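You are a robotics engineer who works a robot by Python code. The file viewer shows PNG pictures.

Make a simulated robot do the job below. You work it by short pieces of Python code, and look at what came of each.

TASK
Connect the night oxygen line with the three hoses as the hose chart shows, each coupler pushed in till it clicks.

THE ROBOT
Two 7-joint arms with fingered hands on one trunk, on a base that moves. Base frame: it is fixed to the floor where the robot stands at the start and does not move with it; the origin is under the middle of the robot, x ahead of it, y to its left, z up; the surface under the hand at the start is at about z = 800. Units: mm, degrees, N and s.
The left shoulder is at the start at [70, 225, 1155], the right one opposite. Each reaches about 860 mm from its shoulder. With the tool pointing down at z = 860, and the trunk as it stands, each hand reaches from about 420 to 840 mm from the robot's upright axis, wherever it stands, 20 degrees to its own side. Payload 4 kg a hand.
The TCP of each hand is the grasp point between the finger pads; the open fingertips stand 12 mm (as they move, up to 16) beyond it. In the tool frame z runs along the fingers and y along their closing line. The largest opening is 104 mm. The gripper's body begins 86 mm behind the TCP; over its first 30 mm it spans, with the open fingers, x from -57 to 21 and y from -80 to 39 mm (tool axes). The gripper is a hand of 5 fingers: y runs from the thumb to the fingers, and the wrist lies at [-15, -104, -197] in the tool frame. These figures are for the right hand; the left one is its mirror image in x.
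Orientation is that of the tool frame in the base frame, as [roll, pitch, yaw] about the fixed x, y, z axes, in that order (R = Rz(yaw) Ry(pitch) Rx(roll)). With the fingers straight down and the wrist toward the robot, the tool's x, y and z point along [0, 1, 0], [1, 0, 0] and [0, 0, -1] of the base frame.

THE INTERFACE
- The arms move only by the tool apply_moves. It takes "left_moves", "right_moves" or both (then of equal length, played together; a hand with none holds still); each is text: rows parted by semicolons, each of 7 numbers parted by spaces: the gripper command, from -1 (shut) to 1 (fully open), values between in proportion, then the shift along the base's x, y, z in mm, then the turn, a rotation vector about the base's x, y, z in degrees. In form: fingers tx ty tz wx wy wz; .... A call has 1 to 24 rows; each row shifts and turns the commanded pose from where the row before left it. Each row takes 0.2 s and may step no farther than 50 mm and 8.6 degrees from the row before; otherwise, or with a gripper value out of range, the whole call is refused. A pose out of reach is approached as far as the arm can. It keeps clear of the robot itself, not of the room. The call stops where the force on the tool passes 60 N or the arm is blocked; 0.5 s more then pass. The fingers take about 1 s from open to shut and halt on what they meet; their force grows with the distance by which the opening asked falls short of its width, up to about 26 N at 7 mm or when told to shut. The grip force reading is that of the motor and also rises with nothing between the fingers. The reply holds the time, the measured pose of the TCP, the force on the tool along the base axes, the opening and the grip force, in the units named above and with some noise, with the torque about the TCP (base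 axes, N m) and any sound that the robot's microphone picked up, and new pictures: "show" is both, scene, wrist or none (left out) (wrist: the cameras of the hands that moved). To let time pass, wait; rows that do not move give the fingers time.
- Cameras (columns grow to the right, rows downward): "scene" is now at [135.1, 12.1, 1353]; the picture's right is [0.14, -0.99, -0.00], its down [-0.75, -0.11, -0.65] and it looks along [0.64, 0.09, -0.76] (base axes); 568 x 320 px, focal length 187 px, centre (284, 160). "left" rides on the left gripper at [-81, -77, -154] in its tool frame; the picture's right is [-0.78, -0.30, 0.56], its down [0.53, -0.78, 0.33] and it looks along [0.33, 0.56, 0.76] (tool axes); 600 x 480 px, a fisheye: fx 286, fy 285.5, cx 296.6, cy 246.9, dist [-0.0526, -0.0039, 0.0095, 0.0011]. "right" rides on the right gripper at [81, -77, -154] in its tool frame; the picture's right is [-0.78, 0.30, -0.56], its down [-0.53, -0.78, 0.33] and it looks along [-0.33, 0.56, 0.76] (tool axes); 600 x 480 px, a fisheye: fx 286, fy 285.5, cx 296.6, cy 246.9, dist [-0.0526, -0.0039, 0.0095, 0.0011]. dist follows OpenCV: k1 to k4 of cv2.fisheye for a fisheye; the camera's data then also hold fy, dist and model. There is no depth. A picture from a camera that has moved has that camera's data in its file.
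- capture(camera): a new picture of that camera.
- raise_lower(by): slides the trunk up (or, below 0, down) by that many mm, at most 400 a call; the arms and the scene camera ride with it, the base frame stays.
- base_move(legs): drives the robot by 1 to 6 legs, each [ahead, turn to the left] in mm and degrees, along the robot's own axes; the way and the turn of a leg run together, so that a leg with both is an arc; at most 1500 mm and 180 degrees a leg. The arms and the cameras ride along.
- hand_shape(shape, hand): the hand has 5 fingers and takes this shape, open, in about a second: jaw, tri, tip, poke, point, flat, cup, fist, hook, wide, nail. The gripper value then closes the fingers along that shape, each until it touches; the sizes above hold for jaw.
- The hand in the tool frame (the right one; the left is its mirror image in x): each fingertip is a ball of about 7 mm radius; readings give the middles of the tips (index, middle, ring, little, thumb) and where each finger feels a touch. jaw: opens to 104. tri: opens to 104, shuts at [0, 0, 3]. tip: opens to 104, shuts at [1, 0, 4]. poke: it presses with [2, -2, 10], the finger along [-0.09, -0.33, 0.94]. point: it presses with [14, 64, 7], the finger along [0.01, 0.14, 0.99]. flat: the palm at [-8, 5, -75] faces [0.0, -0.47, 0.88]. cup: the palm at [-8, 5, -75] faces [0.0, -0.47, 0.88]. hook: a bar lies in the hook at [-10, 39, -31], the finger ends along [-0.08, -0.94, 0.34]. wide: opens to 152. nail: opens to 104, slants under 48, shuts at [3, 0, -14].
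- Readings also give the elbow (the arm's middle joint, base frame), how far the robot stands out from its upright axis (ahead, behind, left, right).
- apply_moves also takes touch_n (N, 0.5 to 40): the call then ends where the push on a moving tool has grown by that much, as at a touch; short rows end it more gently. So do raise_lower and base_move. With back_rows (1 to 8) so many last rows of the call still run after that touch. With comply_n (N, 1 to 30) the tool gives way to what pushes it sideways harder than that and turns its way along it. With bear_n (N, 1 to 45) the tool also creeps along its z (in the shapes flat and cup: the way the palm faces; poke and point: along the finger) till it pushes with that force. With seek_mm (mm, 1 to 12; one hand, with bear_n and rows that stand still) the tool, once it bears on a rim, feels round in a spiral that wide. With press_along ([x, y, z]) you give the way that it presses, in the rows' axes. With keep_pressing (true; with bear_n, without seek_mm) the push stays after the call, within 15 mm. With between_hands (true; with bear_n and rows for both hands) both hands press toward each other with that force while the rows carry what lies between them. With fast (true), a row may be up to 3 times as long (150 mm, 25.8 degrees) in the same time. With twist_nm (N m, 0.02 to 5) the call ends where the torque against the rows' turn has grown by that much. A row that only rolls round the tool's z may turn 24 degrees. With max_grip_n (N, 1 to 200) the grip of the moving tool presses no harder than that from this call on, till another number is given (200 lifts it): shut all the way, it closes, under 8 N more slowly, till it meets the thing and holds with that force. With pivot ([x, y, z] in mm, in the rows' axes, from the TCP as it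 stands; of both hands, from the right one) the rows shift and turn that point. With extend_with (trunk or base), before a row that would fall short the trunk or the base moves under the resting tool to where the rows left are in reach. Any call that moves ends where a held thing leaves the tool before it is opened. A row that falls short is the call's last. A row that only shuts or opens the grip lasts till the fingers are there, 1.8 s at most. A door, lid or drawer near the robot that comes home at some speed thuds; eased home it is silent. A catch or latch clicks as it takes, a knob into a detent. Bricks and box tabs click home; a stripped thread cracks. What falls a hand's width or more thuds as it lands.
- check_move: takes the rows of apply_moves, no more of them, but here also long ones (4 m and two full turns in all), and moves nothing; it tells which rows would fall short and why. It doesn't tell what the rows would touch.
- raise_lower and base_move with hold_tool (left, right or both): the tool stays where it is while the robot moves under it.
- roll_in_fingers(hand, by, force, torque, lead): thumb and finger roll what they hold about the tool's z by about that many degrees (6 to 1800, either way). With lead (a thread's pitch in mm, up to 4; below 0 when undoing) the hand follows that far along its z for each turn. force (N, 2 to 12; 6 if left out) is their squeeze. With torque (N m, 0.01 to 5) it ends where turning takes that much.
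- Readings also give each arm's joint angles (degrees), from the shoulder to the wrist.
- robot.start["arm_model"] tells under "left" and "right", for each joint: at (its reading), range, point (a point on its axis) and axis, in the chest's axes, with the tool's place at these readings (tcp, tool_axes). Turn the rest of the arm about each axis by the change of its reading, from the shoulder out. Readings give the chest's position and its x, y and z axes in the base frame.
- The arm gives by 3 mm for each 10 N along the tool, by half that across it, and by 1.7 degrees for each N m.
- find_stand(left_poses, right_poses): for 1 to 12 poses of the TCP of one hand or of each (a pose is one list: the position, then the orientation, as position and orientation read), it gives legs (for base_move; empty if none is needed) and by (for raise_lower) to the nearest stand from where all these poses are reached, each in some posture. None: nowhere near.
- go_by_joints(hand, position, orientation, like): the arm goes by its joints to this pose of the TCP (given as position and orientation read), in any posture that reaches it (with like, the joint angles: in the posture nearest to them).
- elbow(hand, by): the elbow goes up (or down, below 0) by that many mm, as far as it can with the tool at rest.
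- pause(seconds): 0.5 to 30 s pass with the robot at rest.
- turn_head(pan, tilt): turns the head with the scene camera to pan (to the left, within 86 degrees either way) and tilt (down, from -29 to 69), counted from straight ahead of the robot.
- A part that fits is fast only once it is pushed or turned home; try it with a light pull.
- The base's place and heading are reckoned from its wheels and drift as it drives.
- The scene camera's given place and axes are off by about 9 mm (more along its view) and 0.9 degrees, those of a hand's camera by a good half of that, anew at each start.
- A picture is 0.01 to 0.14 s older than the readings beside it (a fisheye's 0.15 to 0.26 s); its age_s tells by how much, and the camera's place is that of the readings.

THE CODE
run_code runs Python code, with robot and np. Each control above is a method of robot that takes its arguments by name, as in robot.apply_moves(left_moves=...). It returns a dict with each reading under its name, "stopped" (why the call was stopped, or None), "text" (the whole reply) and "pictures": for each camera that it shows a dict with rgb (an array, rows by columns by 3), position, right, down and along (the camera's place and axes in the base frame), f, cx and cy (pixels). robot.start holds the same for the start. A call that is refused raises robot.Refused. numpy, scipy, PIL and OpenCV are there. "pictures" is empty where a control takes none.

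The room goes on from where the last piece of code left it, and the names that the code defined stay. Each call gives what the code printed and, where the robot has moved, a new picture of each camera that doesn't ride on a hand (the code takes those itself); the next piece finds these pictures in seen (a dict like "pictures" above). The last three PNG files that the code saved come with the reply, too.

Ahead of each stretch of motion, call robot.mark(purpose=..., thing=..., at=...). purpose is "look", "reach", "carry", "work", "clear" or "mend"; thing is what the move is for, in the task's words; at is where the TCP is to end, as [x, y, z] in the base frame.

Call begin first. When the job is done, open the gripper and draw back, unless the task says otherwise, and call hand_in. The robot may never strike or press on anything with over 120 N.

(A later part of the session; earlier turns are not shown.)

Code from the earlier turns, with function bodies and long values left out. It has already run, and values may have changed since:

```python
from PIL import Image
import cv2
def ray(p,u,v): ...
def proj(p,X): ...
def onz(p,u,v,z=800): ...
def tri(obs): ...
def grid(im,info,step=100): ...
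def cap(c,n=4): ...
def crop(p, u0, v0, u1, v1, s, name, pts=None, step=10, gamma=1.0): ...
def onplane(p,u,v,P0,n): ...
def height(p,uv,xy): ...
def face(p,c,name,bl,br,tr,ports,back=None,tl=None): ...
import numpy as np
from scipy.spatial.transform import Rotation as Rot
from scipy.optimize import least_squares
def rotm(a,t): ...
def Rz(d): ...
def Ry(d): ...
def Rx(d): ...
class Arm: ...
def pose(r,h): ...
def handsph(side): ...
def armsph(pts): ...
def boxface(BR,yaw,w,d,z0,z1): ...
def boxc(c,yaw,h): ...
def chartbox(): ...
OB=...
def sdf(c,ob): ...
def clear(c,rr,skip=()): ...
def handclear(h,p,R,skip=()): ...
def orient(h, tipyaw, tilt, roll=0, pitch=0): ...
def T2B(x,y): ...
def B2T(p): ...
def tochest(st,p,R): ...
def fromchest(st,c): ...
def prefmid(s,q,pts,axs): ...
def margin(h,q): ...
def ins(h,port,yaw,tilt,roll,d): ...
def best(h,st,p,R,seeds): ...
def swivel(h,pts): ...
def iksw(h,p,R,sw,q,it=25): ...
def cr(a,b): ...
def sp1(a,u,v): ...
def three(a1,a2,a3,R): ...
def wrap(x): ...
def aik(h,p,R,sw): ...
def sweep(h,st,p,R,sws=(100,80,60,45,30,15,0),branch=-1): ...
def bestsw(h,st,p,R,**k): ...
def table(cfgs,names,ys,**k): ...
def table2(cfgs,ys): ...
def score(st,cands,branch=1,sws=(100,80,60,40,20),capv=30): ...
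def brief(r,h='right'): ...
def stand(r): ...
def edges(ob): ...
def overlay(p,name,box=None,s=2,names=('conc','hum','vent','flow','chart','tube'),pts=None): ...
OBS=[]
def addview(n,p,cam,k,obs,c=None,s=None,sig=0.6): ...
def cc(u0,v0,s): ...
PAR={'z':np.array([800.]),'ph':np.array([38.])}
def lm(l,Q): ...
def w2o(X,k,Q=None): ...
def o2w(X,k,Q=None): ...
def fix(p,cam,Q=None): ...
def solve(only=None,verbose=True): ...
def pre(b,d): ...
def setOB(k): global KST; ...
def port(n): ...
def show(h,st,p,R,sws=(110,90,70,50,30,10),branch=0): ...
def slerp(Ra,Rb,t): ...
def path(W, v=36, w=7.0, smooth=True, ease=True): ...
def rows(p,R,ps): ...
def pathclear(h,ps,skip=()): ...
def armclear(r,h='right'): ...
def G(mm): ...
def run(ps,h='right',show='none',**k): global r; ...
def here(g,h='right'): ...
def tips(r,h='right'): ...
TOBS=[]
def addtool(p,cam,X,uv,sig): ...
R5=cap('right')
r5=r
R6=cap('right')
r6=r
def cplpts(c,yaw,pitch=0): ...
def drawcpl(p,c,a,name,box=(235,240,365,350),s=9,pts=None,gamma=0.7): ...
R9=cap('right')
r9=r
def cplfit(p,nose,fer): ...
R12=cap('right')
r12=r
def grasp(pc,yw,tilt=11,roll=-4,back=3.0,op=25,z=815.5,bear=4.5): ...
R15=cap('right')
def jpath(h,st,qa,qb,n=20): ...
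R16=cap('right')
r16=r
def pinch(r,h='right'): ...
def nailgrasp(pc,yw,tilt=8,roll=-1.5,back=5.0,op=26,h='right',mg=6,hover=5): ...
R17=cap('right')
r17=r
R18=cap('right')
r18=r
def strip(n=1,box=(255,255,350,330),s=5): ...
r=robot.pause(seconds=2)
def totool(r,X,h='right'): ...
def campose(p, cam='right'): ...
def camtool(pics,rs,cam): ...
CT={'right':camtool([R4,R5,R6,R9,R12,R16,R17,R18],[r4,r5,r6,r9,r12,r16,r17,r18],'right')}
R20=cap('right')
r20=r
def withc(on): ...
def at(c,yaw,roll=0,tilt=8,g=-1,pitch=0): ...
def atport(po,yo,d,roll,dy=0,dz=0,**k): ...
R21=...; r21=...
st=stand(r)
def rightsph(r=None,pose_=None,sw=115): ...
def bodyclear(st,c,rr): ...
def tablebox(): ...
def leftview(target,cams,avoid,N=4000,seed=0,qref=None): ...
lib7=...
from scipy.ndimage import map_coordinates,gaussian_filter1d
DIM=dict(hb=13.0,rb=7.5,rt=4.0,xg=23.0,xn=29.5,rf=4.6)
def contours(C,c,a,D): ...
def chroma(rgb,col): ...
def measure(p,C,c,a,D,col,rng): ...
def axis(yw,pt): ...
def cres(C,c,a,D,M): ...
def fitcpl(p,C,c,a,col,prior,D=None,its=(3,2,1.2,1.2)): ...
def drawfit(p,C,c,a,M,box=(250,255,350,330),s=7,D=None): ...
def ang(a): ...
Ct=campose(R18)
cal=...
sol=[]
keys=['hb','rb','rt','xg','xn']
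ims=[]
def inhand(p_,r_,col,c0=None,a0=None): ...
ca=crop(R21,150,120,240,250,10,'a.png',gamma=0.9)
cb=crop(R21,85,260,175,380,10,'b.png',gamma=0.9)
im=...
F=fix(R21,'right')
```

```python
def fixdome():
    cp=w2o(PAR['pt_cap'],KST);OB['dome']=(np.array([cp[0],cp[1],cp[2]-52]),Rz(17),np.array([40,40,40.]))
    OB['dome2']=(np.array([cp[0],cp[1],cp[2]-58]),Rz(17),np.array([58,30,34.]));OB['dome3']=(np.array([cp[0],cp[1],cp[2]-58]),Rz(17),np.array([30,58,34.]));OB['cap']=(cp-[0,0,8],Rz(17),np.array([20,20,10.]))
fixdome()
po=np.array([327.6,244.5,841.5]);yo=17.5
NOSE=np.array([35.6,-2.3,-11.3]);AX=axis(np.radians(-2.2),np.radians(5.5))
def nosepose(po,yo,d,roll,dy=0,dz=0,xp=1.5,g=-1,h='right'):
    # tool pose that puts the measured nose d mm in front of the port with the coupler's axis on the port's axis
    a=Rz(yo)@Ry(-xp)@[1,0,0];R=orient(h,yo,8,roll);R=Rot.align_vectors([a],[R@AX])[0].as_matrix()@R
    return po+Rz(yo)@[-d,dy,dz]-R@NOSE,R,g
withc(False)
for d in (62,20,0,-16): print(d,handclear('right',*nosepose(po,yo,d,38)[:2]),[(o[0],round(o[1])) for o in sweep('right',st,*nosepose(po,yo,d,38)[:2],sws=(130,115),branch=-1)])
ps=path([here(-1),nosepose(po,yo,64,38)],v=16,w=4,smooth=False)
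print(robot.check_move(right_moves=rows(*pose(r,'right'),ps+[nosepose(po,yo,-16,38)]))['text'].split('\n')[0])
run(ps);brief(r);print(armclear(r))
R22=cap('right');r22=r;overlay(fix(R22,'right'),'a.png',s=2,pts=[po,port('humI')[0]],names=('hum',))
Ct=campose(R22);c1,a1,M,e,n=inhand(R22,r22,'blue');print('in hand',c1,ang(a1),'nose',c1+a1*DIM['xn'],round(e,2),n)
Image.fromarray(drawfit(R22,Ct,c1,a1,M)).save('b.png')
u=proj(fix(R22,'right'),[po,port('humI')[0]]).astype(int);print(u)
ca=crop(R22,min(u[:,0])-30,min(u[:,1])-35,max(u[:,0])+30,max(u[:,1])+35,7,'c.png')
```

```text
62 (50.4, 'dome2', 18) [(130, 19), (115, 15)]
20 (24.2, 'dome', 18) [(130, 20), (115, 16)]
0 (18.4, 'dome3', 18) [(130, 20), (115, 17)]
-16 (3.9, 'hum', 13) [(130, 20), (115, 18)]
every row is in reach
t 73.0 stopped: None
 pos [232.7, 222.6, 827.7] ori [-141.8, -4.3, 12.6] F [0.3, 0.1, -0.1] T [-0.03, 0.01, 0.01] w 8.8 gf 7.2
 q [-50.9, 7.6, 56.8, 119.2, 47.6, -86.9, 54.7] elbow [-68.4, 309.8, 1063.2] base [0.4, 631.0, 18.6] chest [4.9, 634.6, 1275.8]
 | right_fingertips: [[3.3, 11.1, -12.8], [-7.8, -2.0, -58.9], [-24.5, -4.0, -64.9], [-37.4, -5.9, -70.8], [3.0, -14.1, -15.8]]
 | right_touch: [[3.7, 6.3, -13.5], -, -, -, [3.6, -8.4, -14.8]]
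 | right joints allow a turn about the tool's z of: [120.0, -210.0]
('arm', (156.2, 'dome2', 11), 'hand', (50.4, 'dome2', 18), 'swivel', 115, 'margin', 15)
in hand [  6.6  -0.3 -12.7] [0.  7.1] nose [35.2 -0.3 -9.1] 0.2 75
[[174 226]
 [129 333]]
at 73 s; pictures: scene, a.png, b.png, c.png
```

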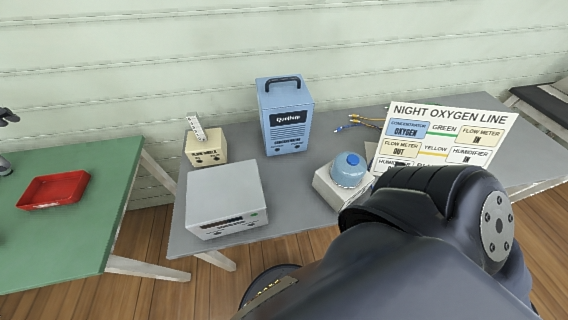

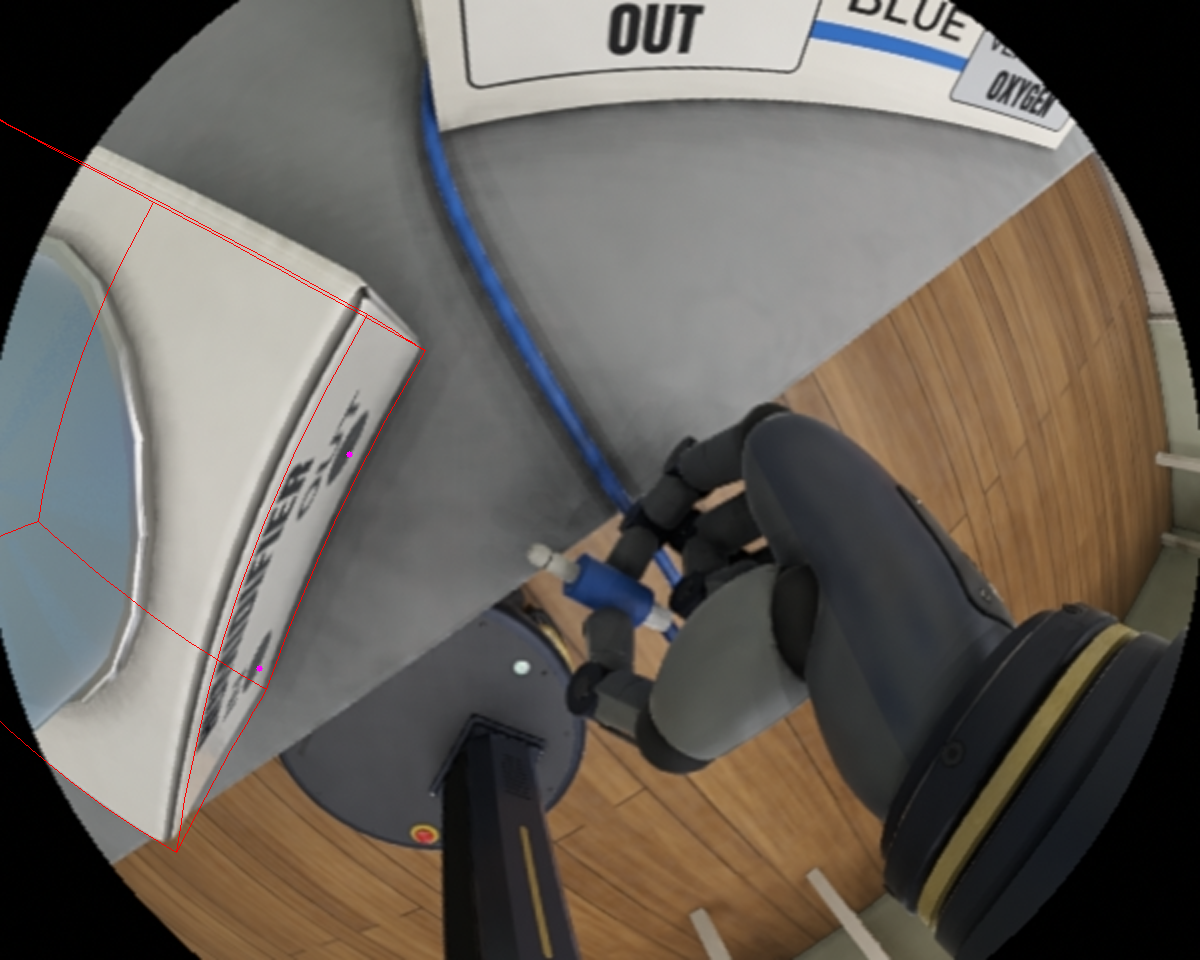

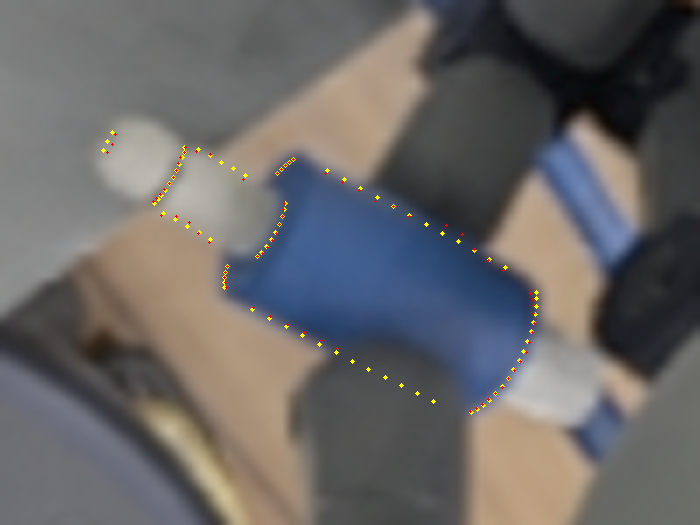

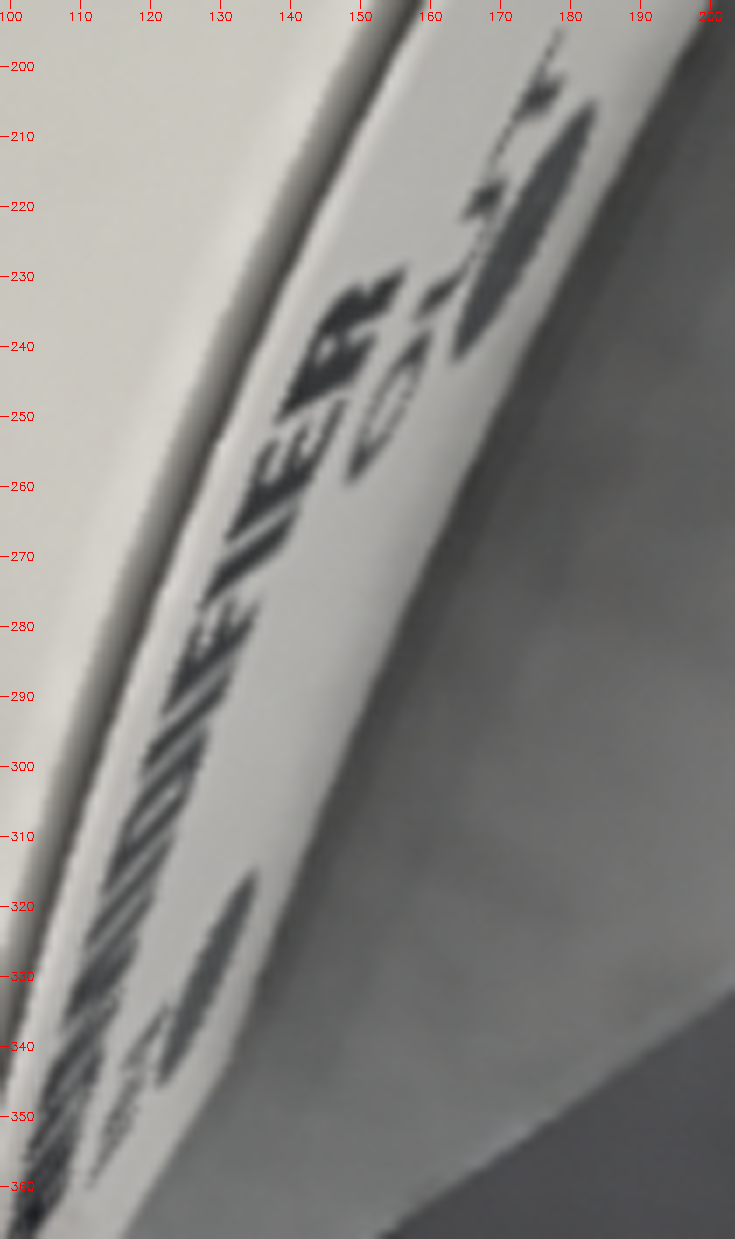

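```python
F1=fix(R21,'right');F2=fix(R22,'right')
uO1=cc(150,120,10)(407.5,894);uI1=cc(85,260,10)(592,415.5);uO2=ca(525,231.5);uI2=ca(207.5,978)
print(F1['position'],F2['position'])
print(tri([(F1,*uO1),(F2,*uO2)]),tri([(F1,*uI1),(F2,*uI2)]))
for z in (836,839,842,845):
    A=onz(F2,*uO2,z);B=onz(F2,*uI2,z);A1=onz(F1,*uO1,z);B1=onz(F1,*uI1,z);d=B-A;print(z,A,A1,np.linalg.norm(d).round(1),np.linalg.norm(B1-A1).round(1),np.degrees(np.arctan2(d[1],d[0])).round(1)-90)
for p_,cam,X,uv,s in TOBS: print(cam,proj(fix(p_,cam),X)[0]-uv)
for p_,r_ in ((R18,r18),(R20,r20),(R21,r21),(R22,r22)):
    c1,a1,M,e,n=inhand(p_,r_,'blue');print('in hand',c1,ang(a1),'nose',c1+a1*DIM['xn'],'dist',np.linalg.norm(c1+a1*DIM['xn']-Ct['position']).round(1),proj(Ct,c1+a1*DIM['xn']),round(e,2),n)
t=np.array(r22['right_fingertips'])
crop(Ct|{'rgb':R22['rgb']},270,250,350,350,12,'a.png',pts=t[[0,4]],gamma=0.6)
```

```text
[ 286.4  254.6 1061.9] [ 314.6  202.4 1006.7]
(array([329.1, 244.3, 837.4]), [0.7, 0.7]) (array([304.1, 323.1, 839.1]), [0.9, 0.9])
836 [329.9 244.8 836. ] [328.8 244.  836. ] 84.7 83.6 17.299999999999997
839 [329.6 244.1 839. ] [328.2 244.1 839. ] 83.2 82.5 17.299999999999997
842 [329.4 243.3 842. ] [327.6 244.3 842. ] 81.7 81.4 17.299999999999997
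845 [329.1 242.6 845. ] [327.1 244.4 845. ] 80.2 80.3 17.299999999999997
right [-0.8 -0.1]
right [0.  1.3]
scene [0.1 0.6]
in hand [  8.3  -1.7 -16. ] [-0.6  5.3] nose [ 37.   -2.  -13.4] dist 171.0 [[264.8 273.8]] 0.2 75
in hand [  7.1  -1.4 -14.1] [-1.6  7.7] nose [ 35.7  -2.2 -10.3] dist 174.0 [[264.  276.4]] 0.11 78
in hand [  6.8  -0.2 -13.4] [-2.3  5.3] nose [ 35.5  -1.4 -10.7] dist 174.0 [[265.1 275.3]] 0.19 61
in hand [  6.6  -0.3 -12.7] [0.  7.1] nose [35.2 -0.3 -9.1] dist 175.9 [[264.9 274.7]] 0.2 75
at 73 s; pictures: a.png
```

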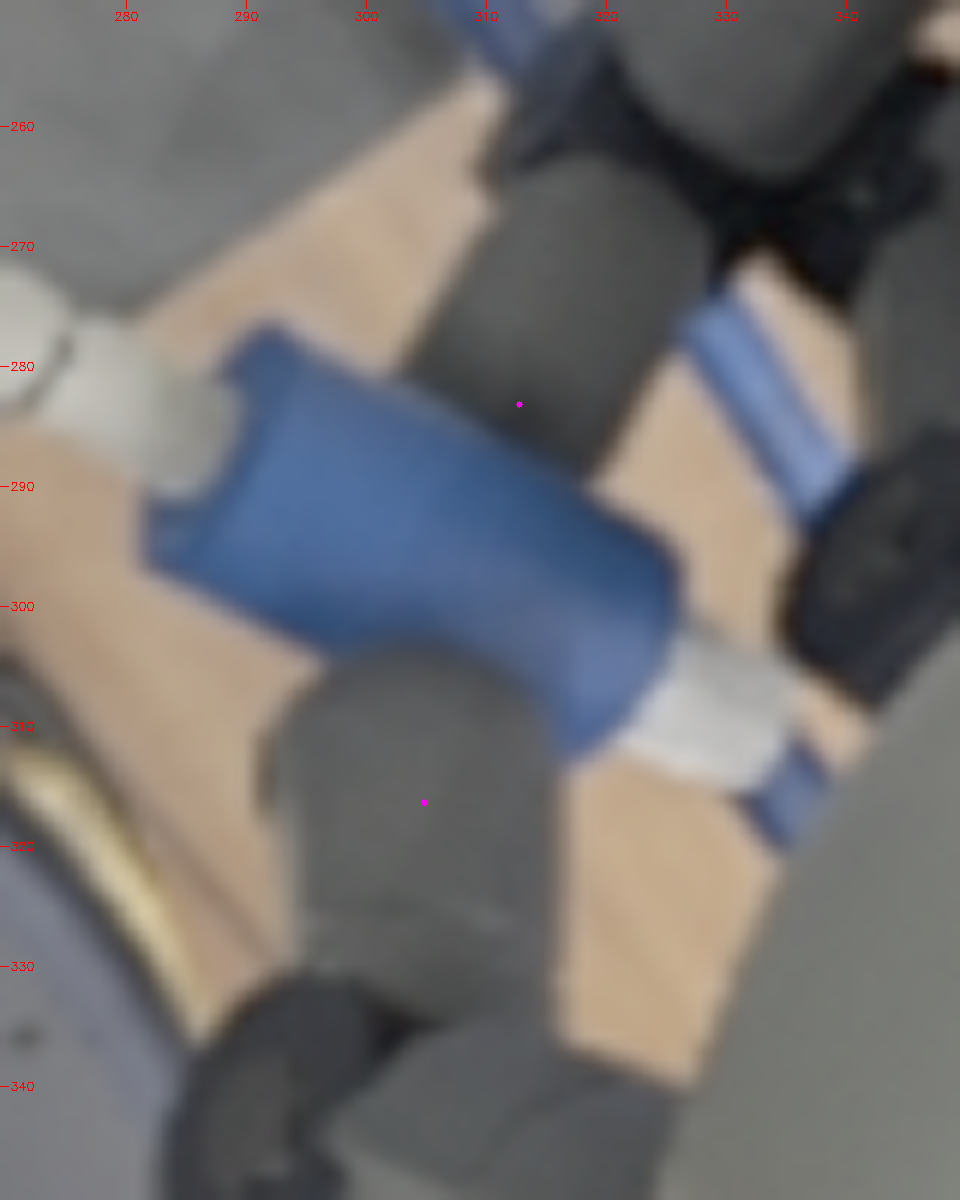

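```python
o,d=ray(Ct,264.9,274.7);NOSE=o+d*173.2;AX=axis(np.radians(-1.4),np.radians(6.2));print(NOSE)
po=np.array([329.5,243.7,840.5]);yo=17.3
def where(h='right'):
    p,R=pose(r,h);x=Rz(-yo)@(p+R@NOSE-po);a=Rz(-yo)@R@AX;print('nose in port frame',x,'axis',ang(a),'F',Rz(-yo)@np.array(r[h+'_force']));return x
robot.mark(purpose="work",thing="blue coupler into HUMIDIFIER OUT",at=[float(x) for x in nosepose(po,yo,-16,38)[0]])
run(path([here(-1),nosepose(po,yo,7,38,xp=1)],v=16,smooth=False));where()
run([nosepose(po,yo,d,38,xp=1) for d in (5,3,1.5,0,-1.5,-3,-4.5,-6,-8,-10)],touch_n=2.2);brief(r);where()
R23=cap('right');r23=r;crop(R23,220,220,360,350,8,'a.png',gamma=0.8)
```

```text
[ 36.1  -1.5 -11.4]
nose in port frame [-6.1 -2.3  1.1] axis [-0.4  1. ] F [-0.5  0.3 -0.7]
t 76.0 stopped: stopped in row 6 (right hand): the force on the tool changed by as much as was asked; the commanded pose now lies on the row's line, as far along as the tool got
 pos [291.7, 242.2, 826.0] ori [-142.4, -5.1, 12.6] F [-1.0, -0.4, -0.3] T [0.02, -0.04, -0.02] w 8.9 gf 8.7
 q [-43.5, 12.5, 51.4, 119.1, 42.6, -90.1, 62.0] elbow [-27.1, 291.5, 1034.7] base [0.4, 631.0, 18.6] chest [4.8, 634.9, 1275.7]
 | right_fingertips: [[3.3, 11.1, -12.8], [-7.8, -2.0, -58.9], [-24.5, -4.0, -64.9], [-37.4, -5.9, -70.8], [1.4, -13.3, -15.8]]
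 | right_touch: [[3.2, 7.0, -13.8], -, -, -, [1.2, -8.4, -14.4]]
 | right joints allow a turn about the tool's z of: [110.0, -220.0]
 | stopped in row 6 (right hand): the force on the tool changed by as much as was asked; the commanded pose now lies on the row's line, as far along as the tool got
nose in port frame [-2.1  1.2 -1.4] axis [0.2 1. ] F [-1.1 -0.1 -0.3]
at 76 s; pictures: scene, a.png
```

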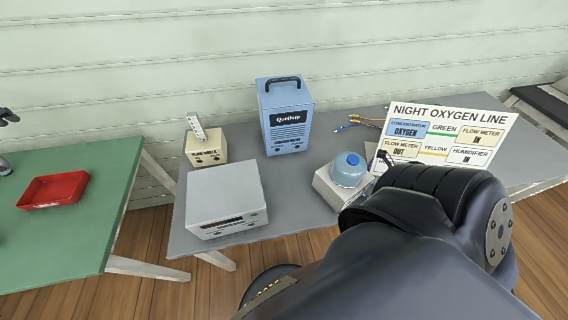

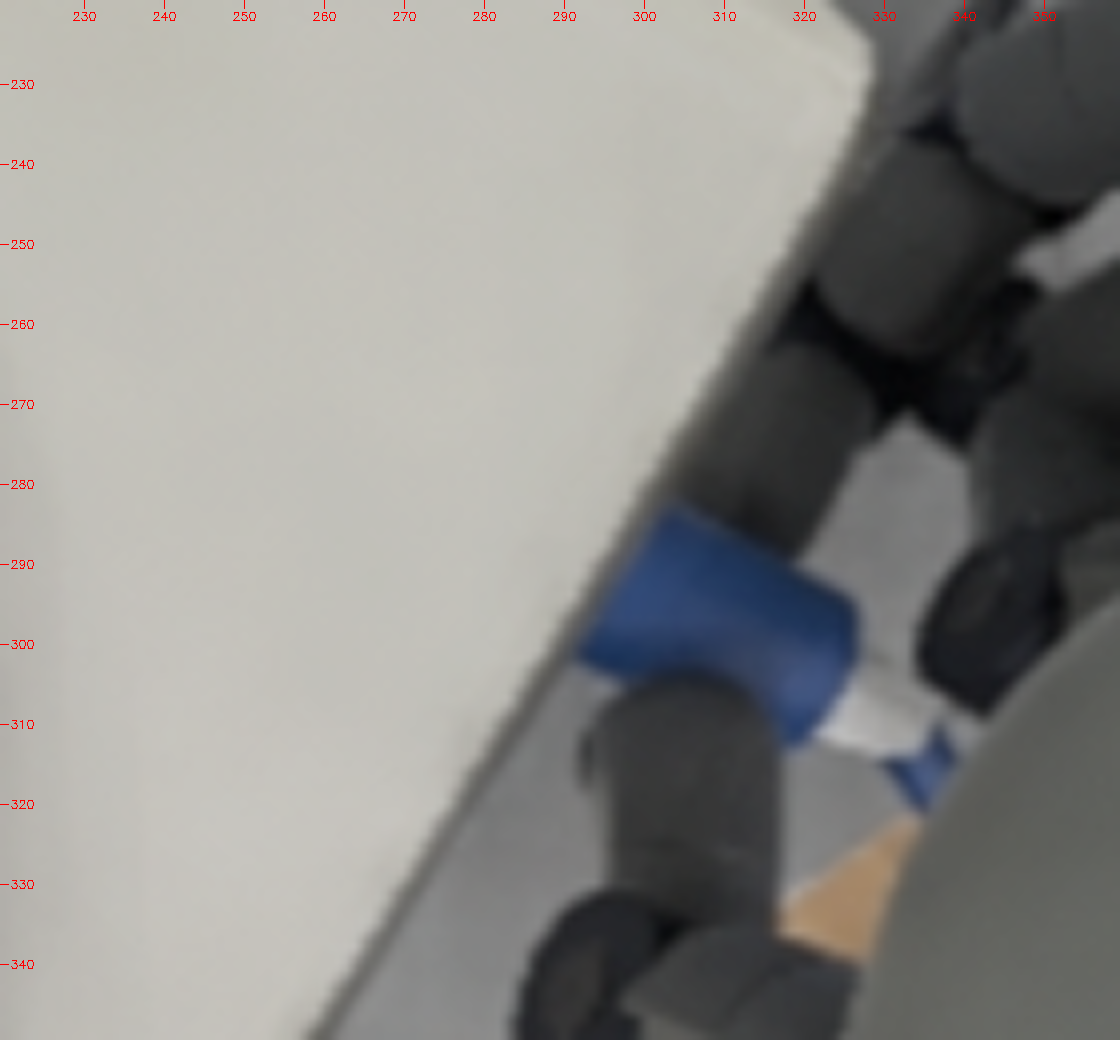

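```python
def rel(steps,h='right',g=-1,**k):
    # steps in the port frame: (in, left, up)
    global r
    txt='; '.join('%.3f %.2f %.2f %.2f 0 0 0'%(g,*(Rz(yo)@np.array(s,float))) for s in steps)
    r=robot.apply_moves(**{h+'_moves':txt},show='none',**k);return r
rel([(-3,0,0.5),(0,-1.0,2.6),(0,0,0)]);where()
rel([(1.5,0,0)]*9,touch_n=2.2);print(r['stopped']);where();print(r['right_fingertips'],r['right_finger_force'])
```

```text
nose in port frame [-5.5  0.8  2.7] axis [0.2 1. ] F [ 0.1 -0.1  1.1]
stopped in row 6 (right hand): the force on the tool changed by as much as was asked; the commanded pose now lies on the row's line, as far along as the tool got
nose in port frame [1.4 0.2 1.6] axis [0.1 1.1] F [-2.1 -0.8  0. ]
[[4.1, 11.4, -13.3], [-7.8, -2.0, -58.9], [-24.5, -4.0, -64.9], [-37.4, -5.9, -70.8], [2.3, -14.1, -15.2]] 9.7
at 78 s; pictures: scene
```

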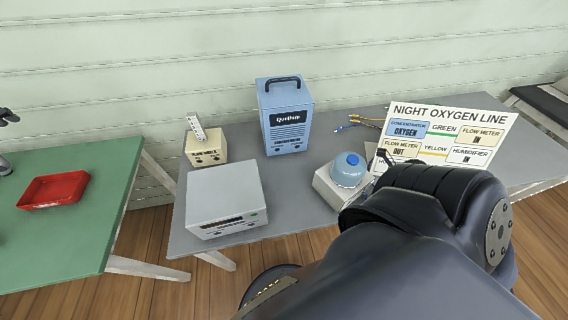

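```python
R24=cap('right');i0=strip(box=(270,260,350,335),s=6)
rel([(0,0,0)]*6,bear_n=5,press_along=(Rz(yo)@[1,0,0]).tolist(),comply_n=1.5);brief(r);where()
i1=strip(box=(270,260,350,335),s=6)
Image.fromarray(np.hstack([cv2.resize(R22['rgb'][260:335,270:350],None,fx=6,fy=6,interpolation=cv2.INTER_CUBIC),i0,i1])).save('a.png')
```

```text
t 80.2 stopped: None
 pos [297.9, 242.0, 830.6] ori [-142.4, -5.1, 12.3] F [-3.5, -1.7, -0.2] T [0.01, -0.02, -0.05] w 7.7 gf 16.1
 q [-42.9, 13.3, 51.3, 119.2, 42.6, -91.0, 62.8] elbow [-23.9, 293.5, 1035.7] base [0.5, 631.0, 18.6] chest [4.4, 635.3, 1275.8]
 | right_mean force: [-3.07, -1.99, -0.63]
 | right_fingertips: [[6.2, 11.5, -13.7], [-7.8, -2.0, -58.9], [-24.5, -4.0, -64.9], [-37.4, -5.9, -70.8], [2.0, -11.7, -16.2]]
 | right_touch: [[6.2, 6.7, -13.2], -, -, -, [1.9, -6.7, -15.7]]
 | right joints allow a turn about the tool's z of: [110.0, -220.0]
nose in port frame [ 3.7 -1.   3.2] axis [-0.1  1. ] F [-3.8 -0.6 -0.2]
at 80 s; pictures: scene, a.png
```

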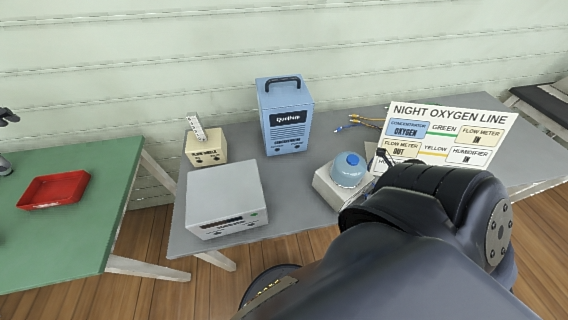

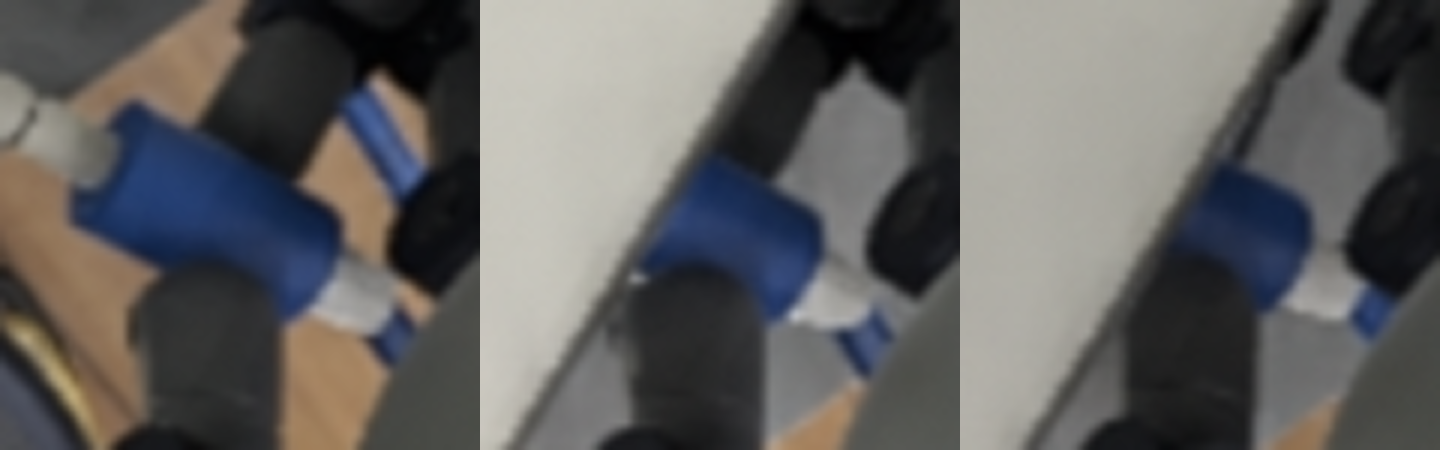

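```python
R25=cap('right',6);r25=r
CPL=[(-12.4,12.4,7.15),(12.4,28.9,3.3),(-21,-12.4,4.3)]
c0=NOSE-AX*DIM['xn']
drawcpl(Ct|{'rgb':R25['rgb']},c0,AX,'a.png',box=(255,245,365,345),s=11,gamma=0.55,pts=np.array(r['right_fingertips'])[[0,4]])
drawcpl(Ct|{'rgb':R24['rgb']},c0,AX,'b.png',box=(255,245,365,345),s=11,gamma=0.55)
overlay(fix(R25,'right'),'c.png',s=2,names=('hum',),pts=[po])
```

```text
at 80 s; pictures: a.png, b.png, c.png
```

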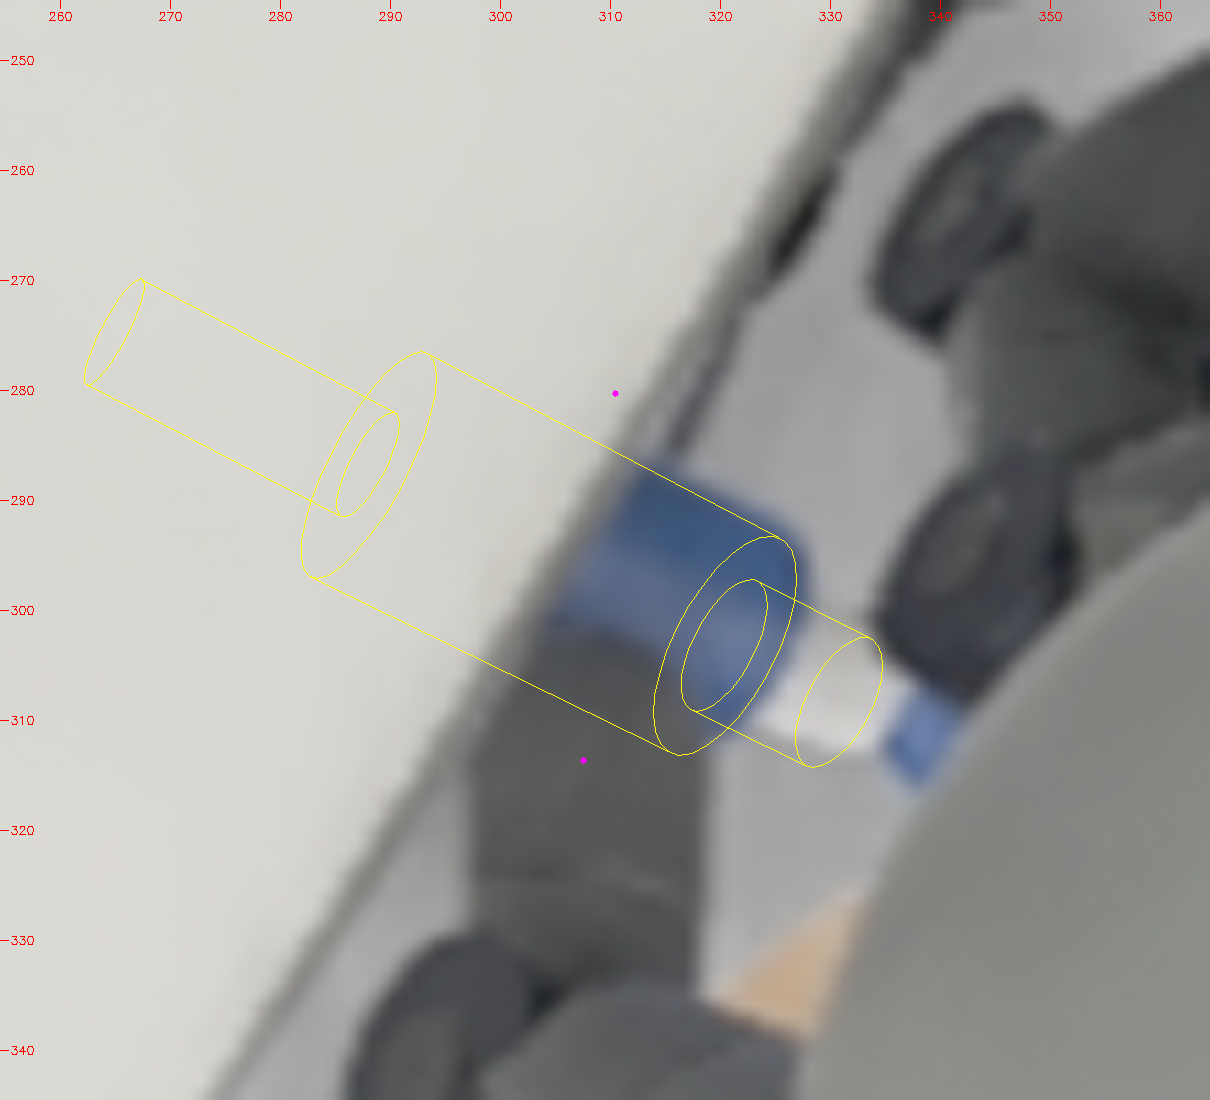

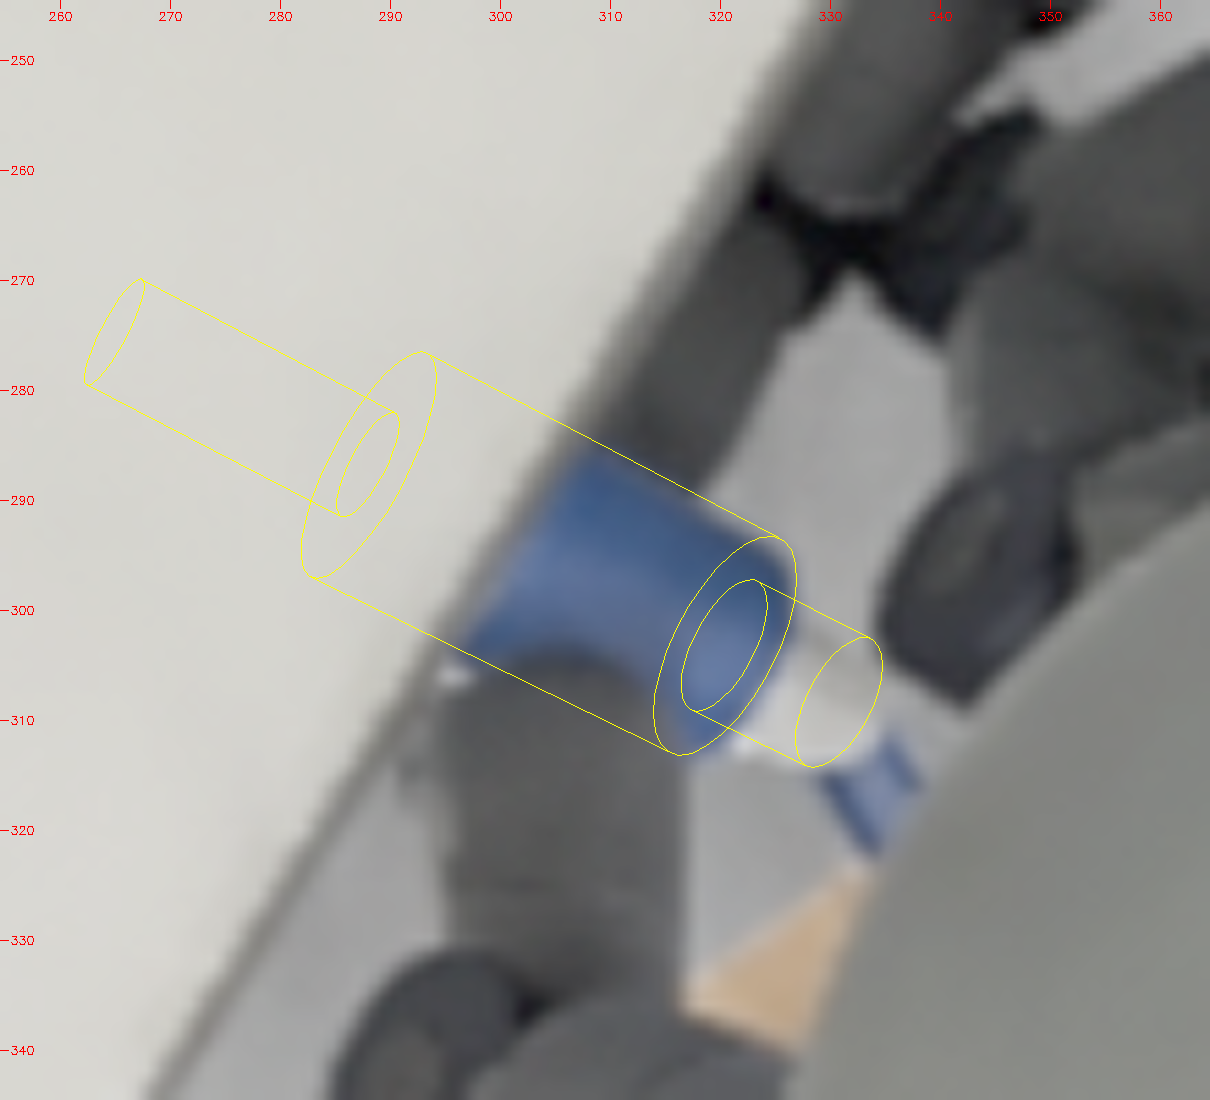

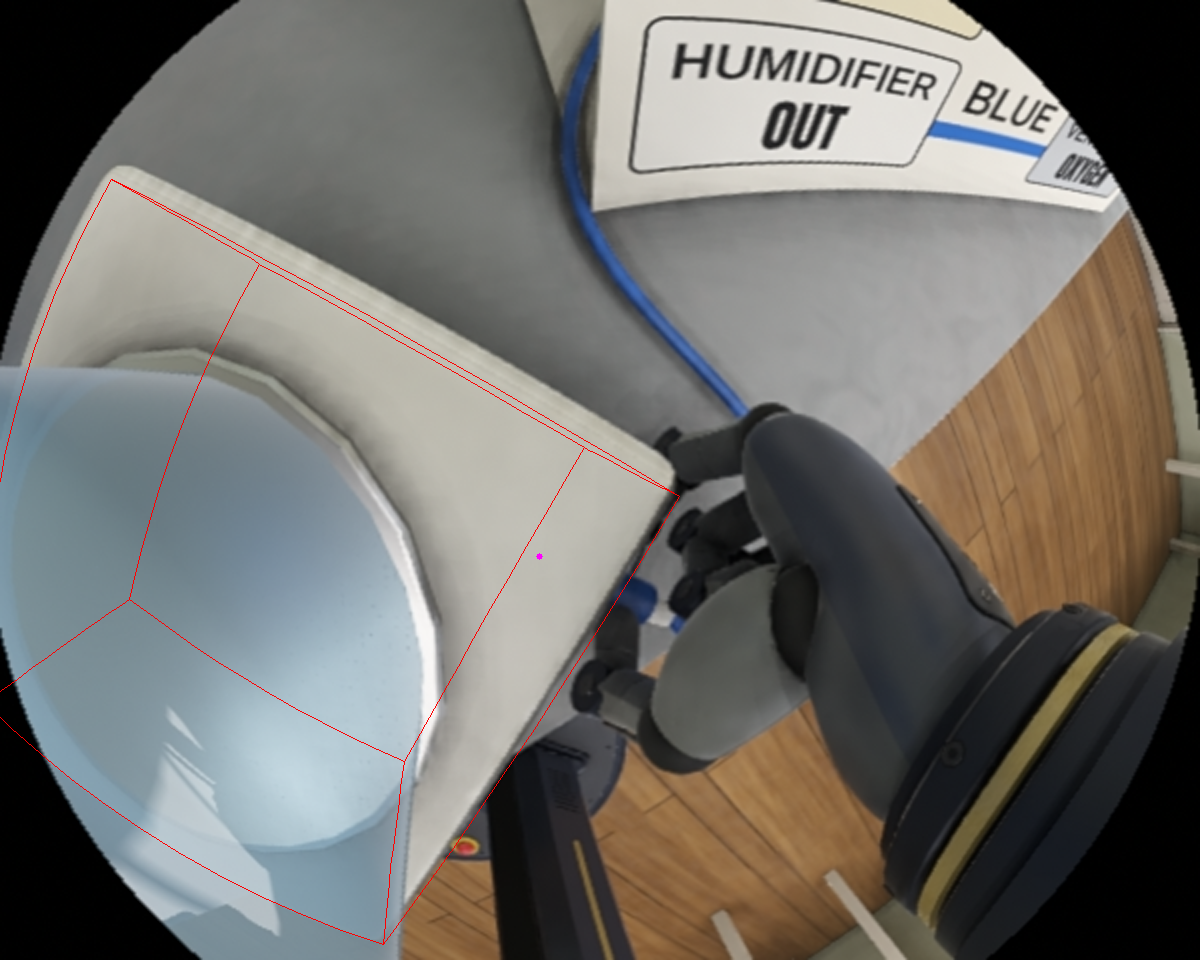

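```python
PA=lambda:(Rz(yo)@[1,0,0]).tolist()
rel([(0,1.2,0)]*3+[(0,0,0)]*4,bear_n=6,press_along=PA());brief(r);where()
R26=cap('right',4)
drawcpl(Ct|{'rgb':R26['rgb']},c0,AX,'a.png',box=(255,245,365,345),s=11,gamma=0.55,pts=np.array(r['right_fingertips'])[[0,4]])
```

```text
t 82.1 stopped: None
 pos [295.2, 243.2, 827.7] ori [-142.4, -5.0, 12.1] F [-3.1, -5.2, -1.7] T [0.08, 0.07, -0.19] w 7.9 gf 16.3
 q [-42.9, 12.9, 51.2, 119.4, 42.3, -91.0, 63.1] elbow [-25.7, 292.0, 1034.5] base [0.4, 631.0, 18.6] chest [4.4, 632.1, 1274.8]
 | right_mean force: [-4.49, -6.17, -2.66]
 | right_fingertips: [[9.1, 9.6, -12.9], [-7.8, -2.0, -58.9], [-24.5, -4.0, -64.9], [-37.4, -5.9, -70.8], [2.3, -11.6, -15.9]]
 | right_touch: [[8.8, 7.4, -14.0], -, -, -, [4.5, -6.8, -16.2]]
 | right joints allow a turn about the tool's z of: [110.0, -220.0]
nose in port frame [1.5 0.8 0.3] axis [-0.3  0.9] F [-4.5 -4.  -1.7]
at 82 s; pictures: scene, a.png
```

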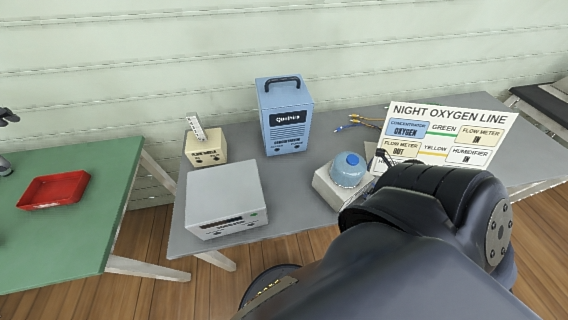

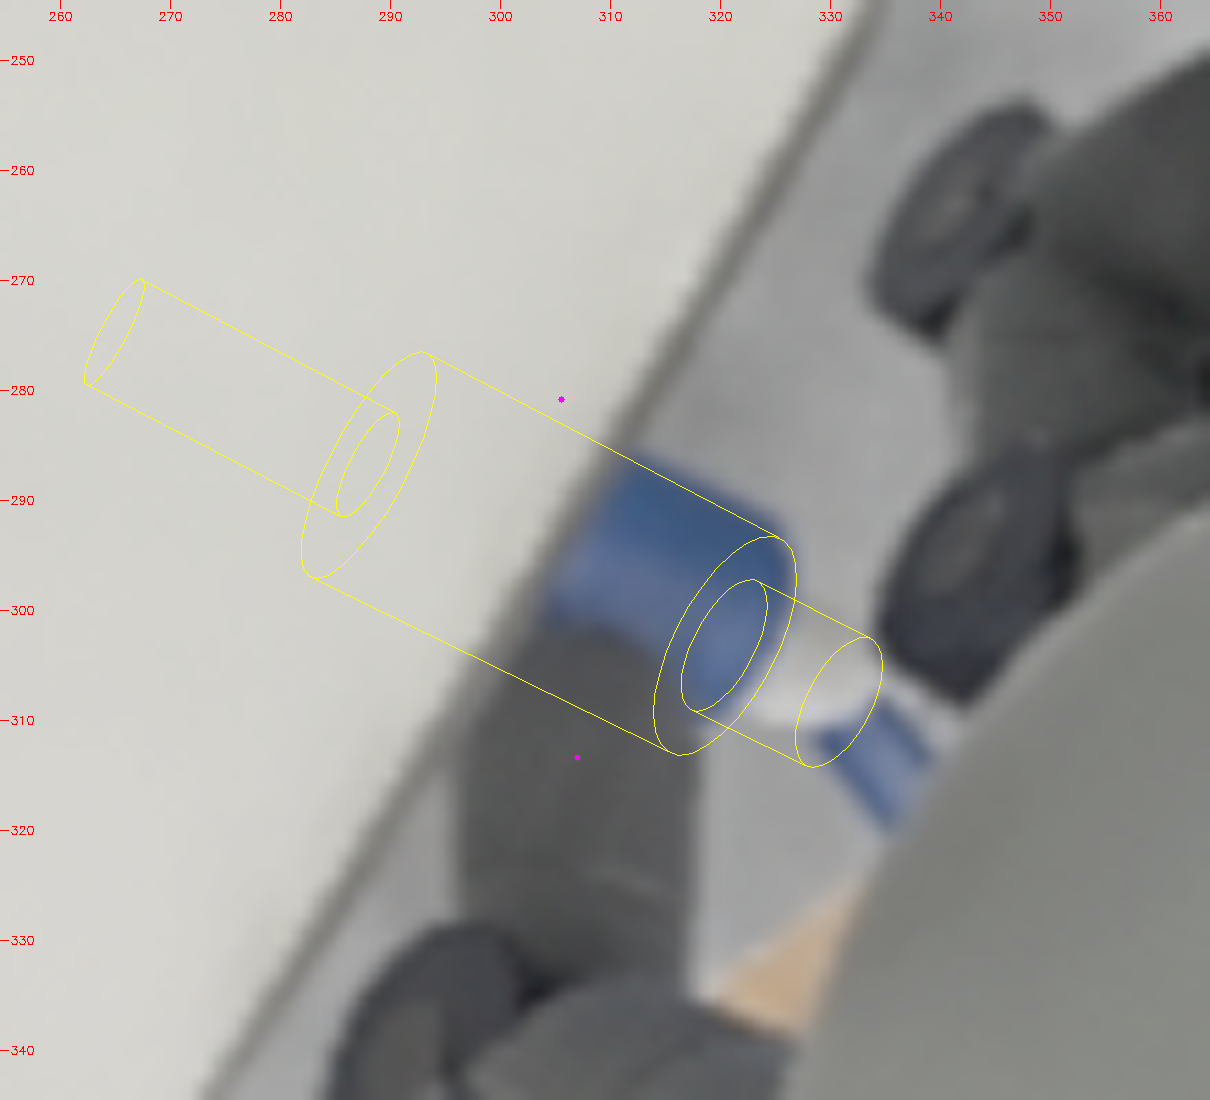

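```python
rel([(-0.8,-0.5,0.5)]+[(0,0,0)]*5,max_grip_n=6);brief(r);where()
R27=cap('right',4)
drawcpl(Ct|{'rgb':R27['rgb']},c0,AX,'a.png',box=(255,245,365,345),s=11,gamma=0.55,pts=np.array(r['right_fingertips'])[[0,4]])
```

```text
t 83.6 stopped: None
 pos [296.9, 245.3, 829.7] ori [-142.4, -5.4, 12.5] F [0.9, -1.4, 2.4] T [0.02, -0.06, 0.01] w 8.6 gf 6.1
 q [-43.0, 12.9, 51.2, 119.8, 42.5, -90.9, 62.8] elbow [-25.7, 292.0, 1034.5] base [0.4, 631.0, 18.6] chest [5.2, 636.3, 1276.1]
 | right_mean force: [-0.67, -1.34, 1.93]
 | right_fingertips: [[3.3, 10.9, -13.4], [-7.8, -2.0, -58.9], [-24.5, -4.0, -64.9], [-37.4, -5.9, -70.8], [2.4, -13.0, -15.3]]
 | right_touch: [[2.0, 7.1, -13.9], -, -, -, [2.5, -8.3, -15.1]]
 | right joints allow a turn about the tool's z of: [110.0, -220.0]
nose in port frame [3.7 2.5 2.5] axis [0.1 1.3] F [ 0.4 -1.6  2.4]
at 84 s; pictures: scene, a.png
```

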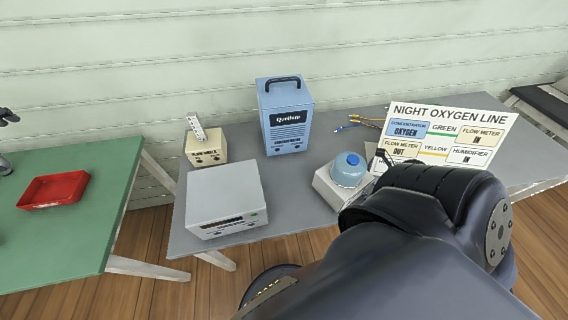

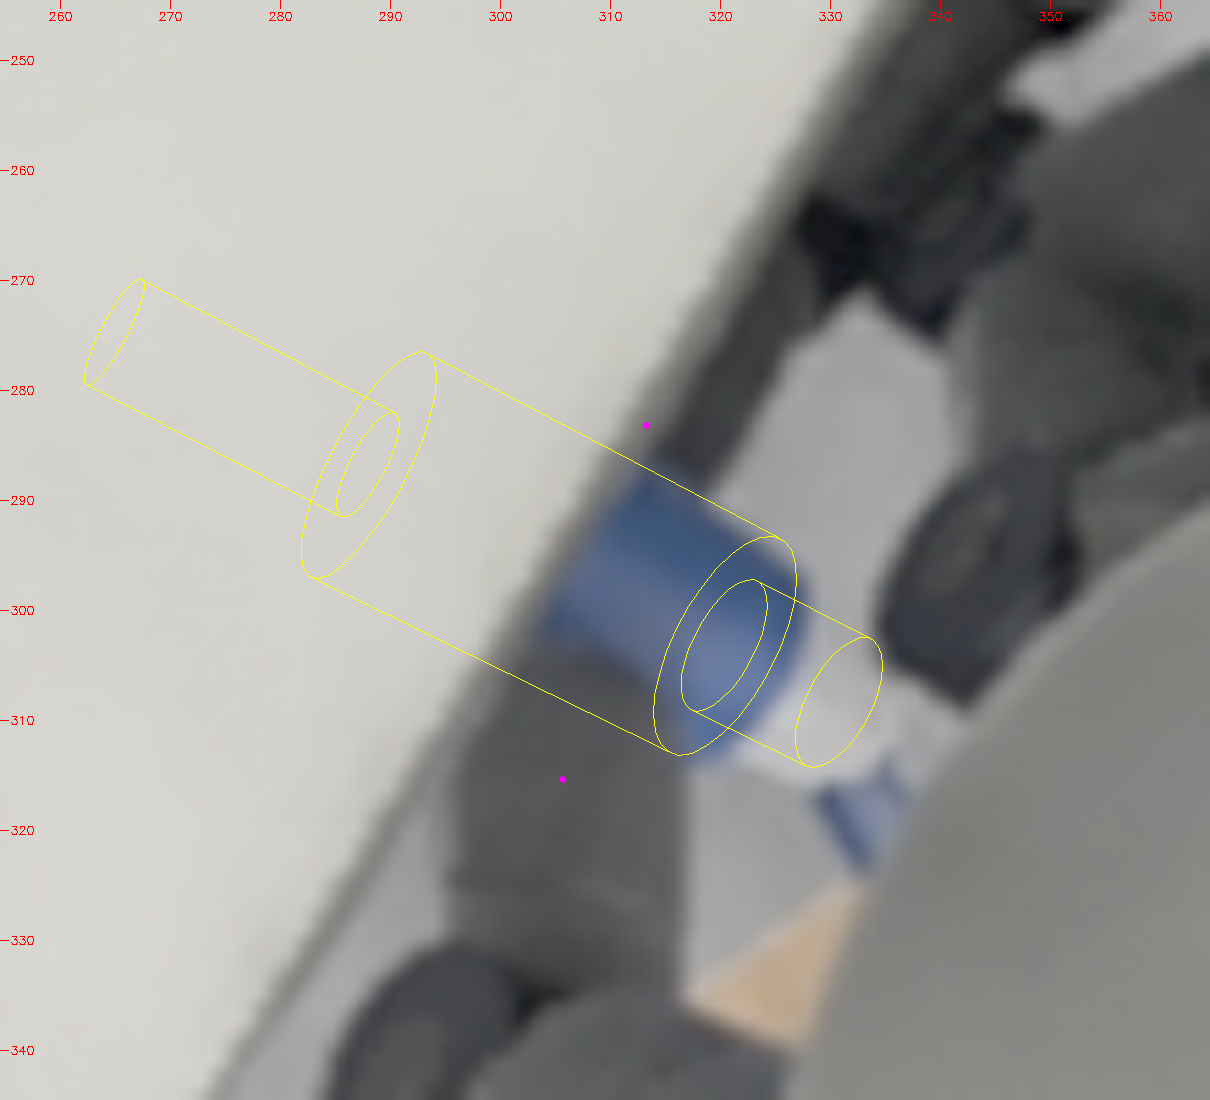

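```python
def toolpic(p,cam='right'):
    C=CT[cam];M=np.array([p['right'],p['down'],p['along']]).T;R=Rot.from_matrix(M@np.array([C['right'],C['down'],C['along']])).as_matrix()
    return np.array(p['position'])-R@C['position'],R
def wherepic(p):
    t,R=toolpic(p);return Rz(-yo)@(t+R@NOSE-po),ang(Rz(-yo)@R@AX)
for n in ('R22','R23','R24','R25','R26','R27'): print(n,*wherepic(globals()[n]))
r=robot.pause(seconds=1.0);brief(r);where();print(Rz(-yo)@np.array(r['right_mean force']))
```

```text
R22 [-63.4  -0.1   0.6] [0.2 0.4]
R23 [-1.   2.  -1.2] [0.1 1.2]
R24 [2.8 1.8 3.6] [0.  1.2]
R25 [ 3.7 -0.9  2.2] [0. 1.]
R26 [3.4 0.7 1. ] [-0.3  1. ]
R27 [4.5 4.4 3.4] [0.1 1.2]
t 84.6 stopped: None
 pos [297.3, 245.2, 829.5] ori [-142.5, -5.3, 12.5] F [2.4, -0.9, 1.7] T [0.0, -0.02, 0.0] w 8.7 gf 6.5
 q [-43.0, 13.0, 51.2, 119.8, 42.4, -91.0, 62.9] elbow [-25.7, 292.0, 1034.5] base [0.4, 631.0, 18.6] chest [5.5, 636.2, 1276.0]
 | right_mean force: [1.14, -0.85, 1.93]
 | right_fingertips: [[3.3, 10.9, -13.4], [-7.8, -2.0, -58.9], [-24.5, -4.0, -64.9], [-37.4, -5.9, -70.8], [2.4, -13.0, -15.3]]
 | right_touch: [[3.4, 7.4, -13.5], -, -, -, [1.6, -7.8, -14.9]]
nose in port frame [4.1 2.3 2.3] axis [0.1 1.2] F [ 2.  -1.6  1.7]
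[ 0.8 -1.2  1.9]
at 85 s; pictures: scene
```

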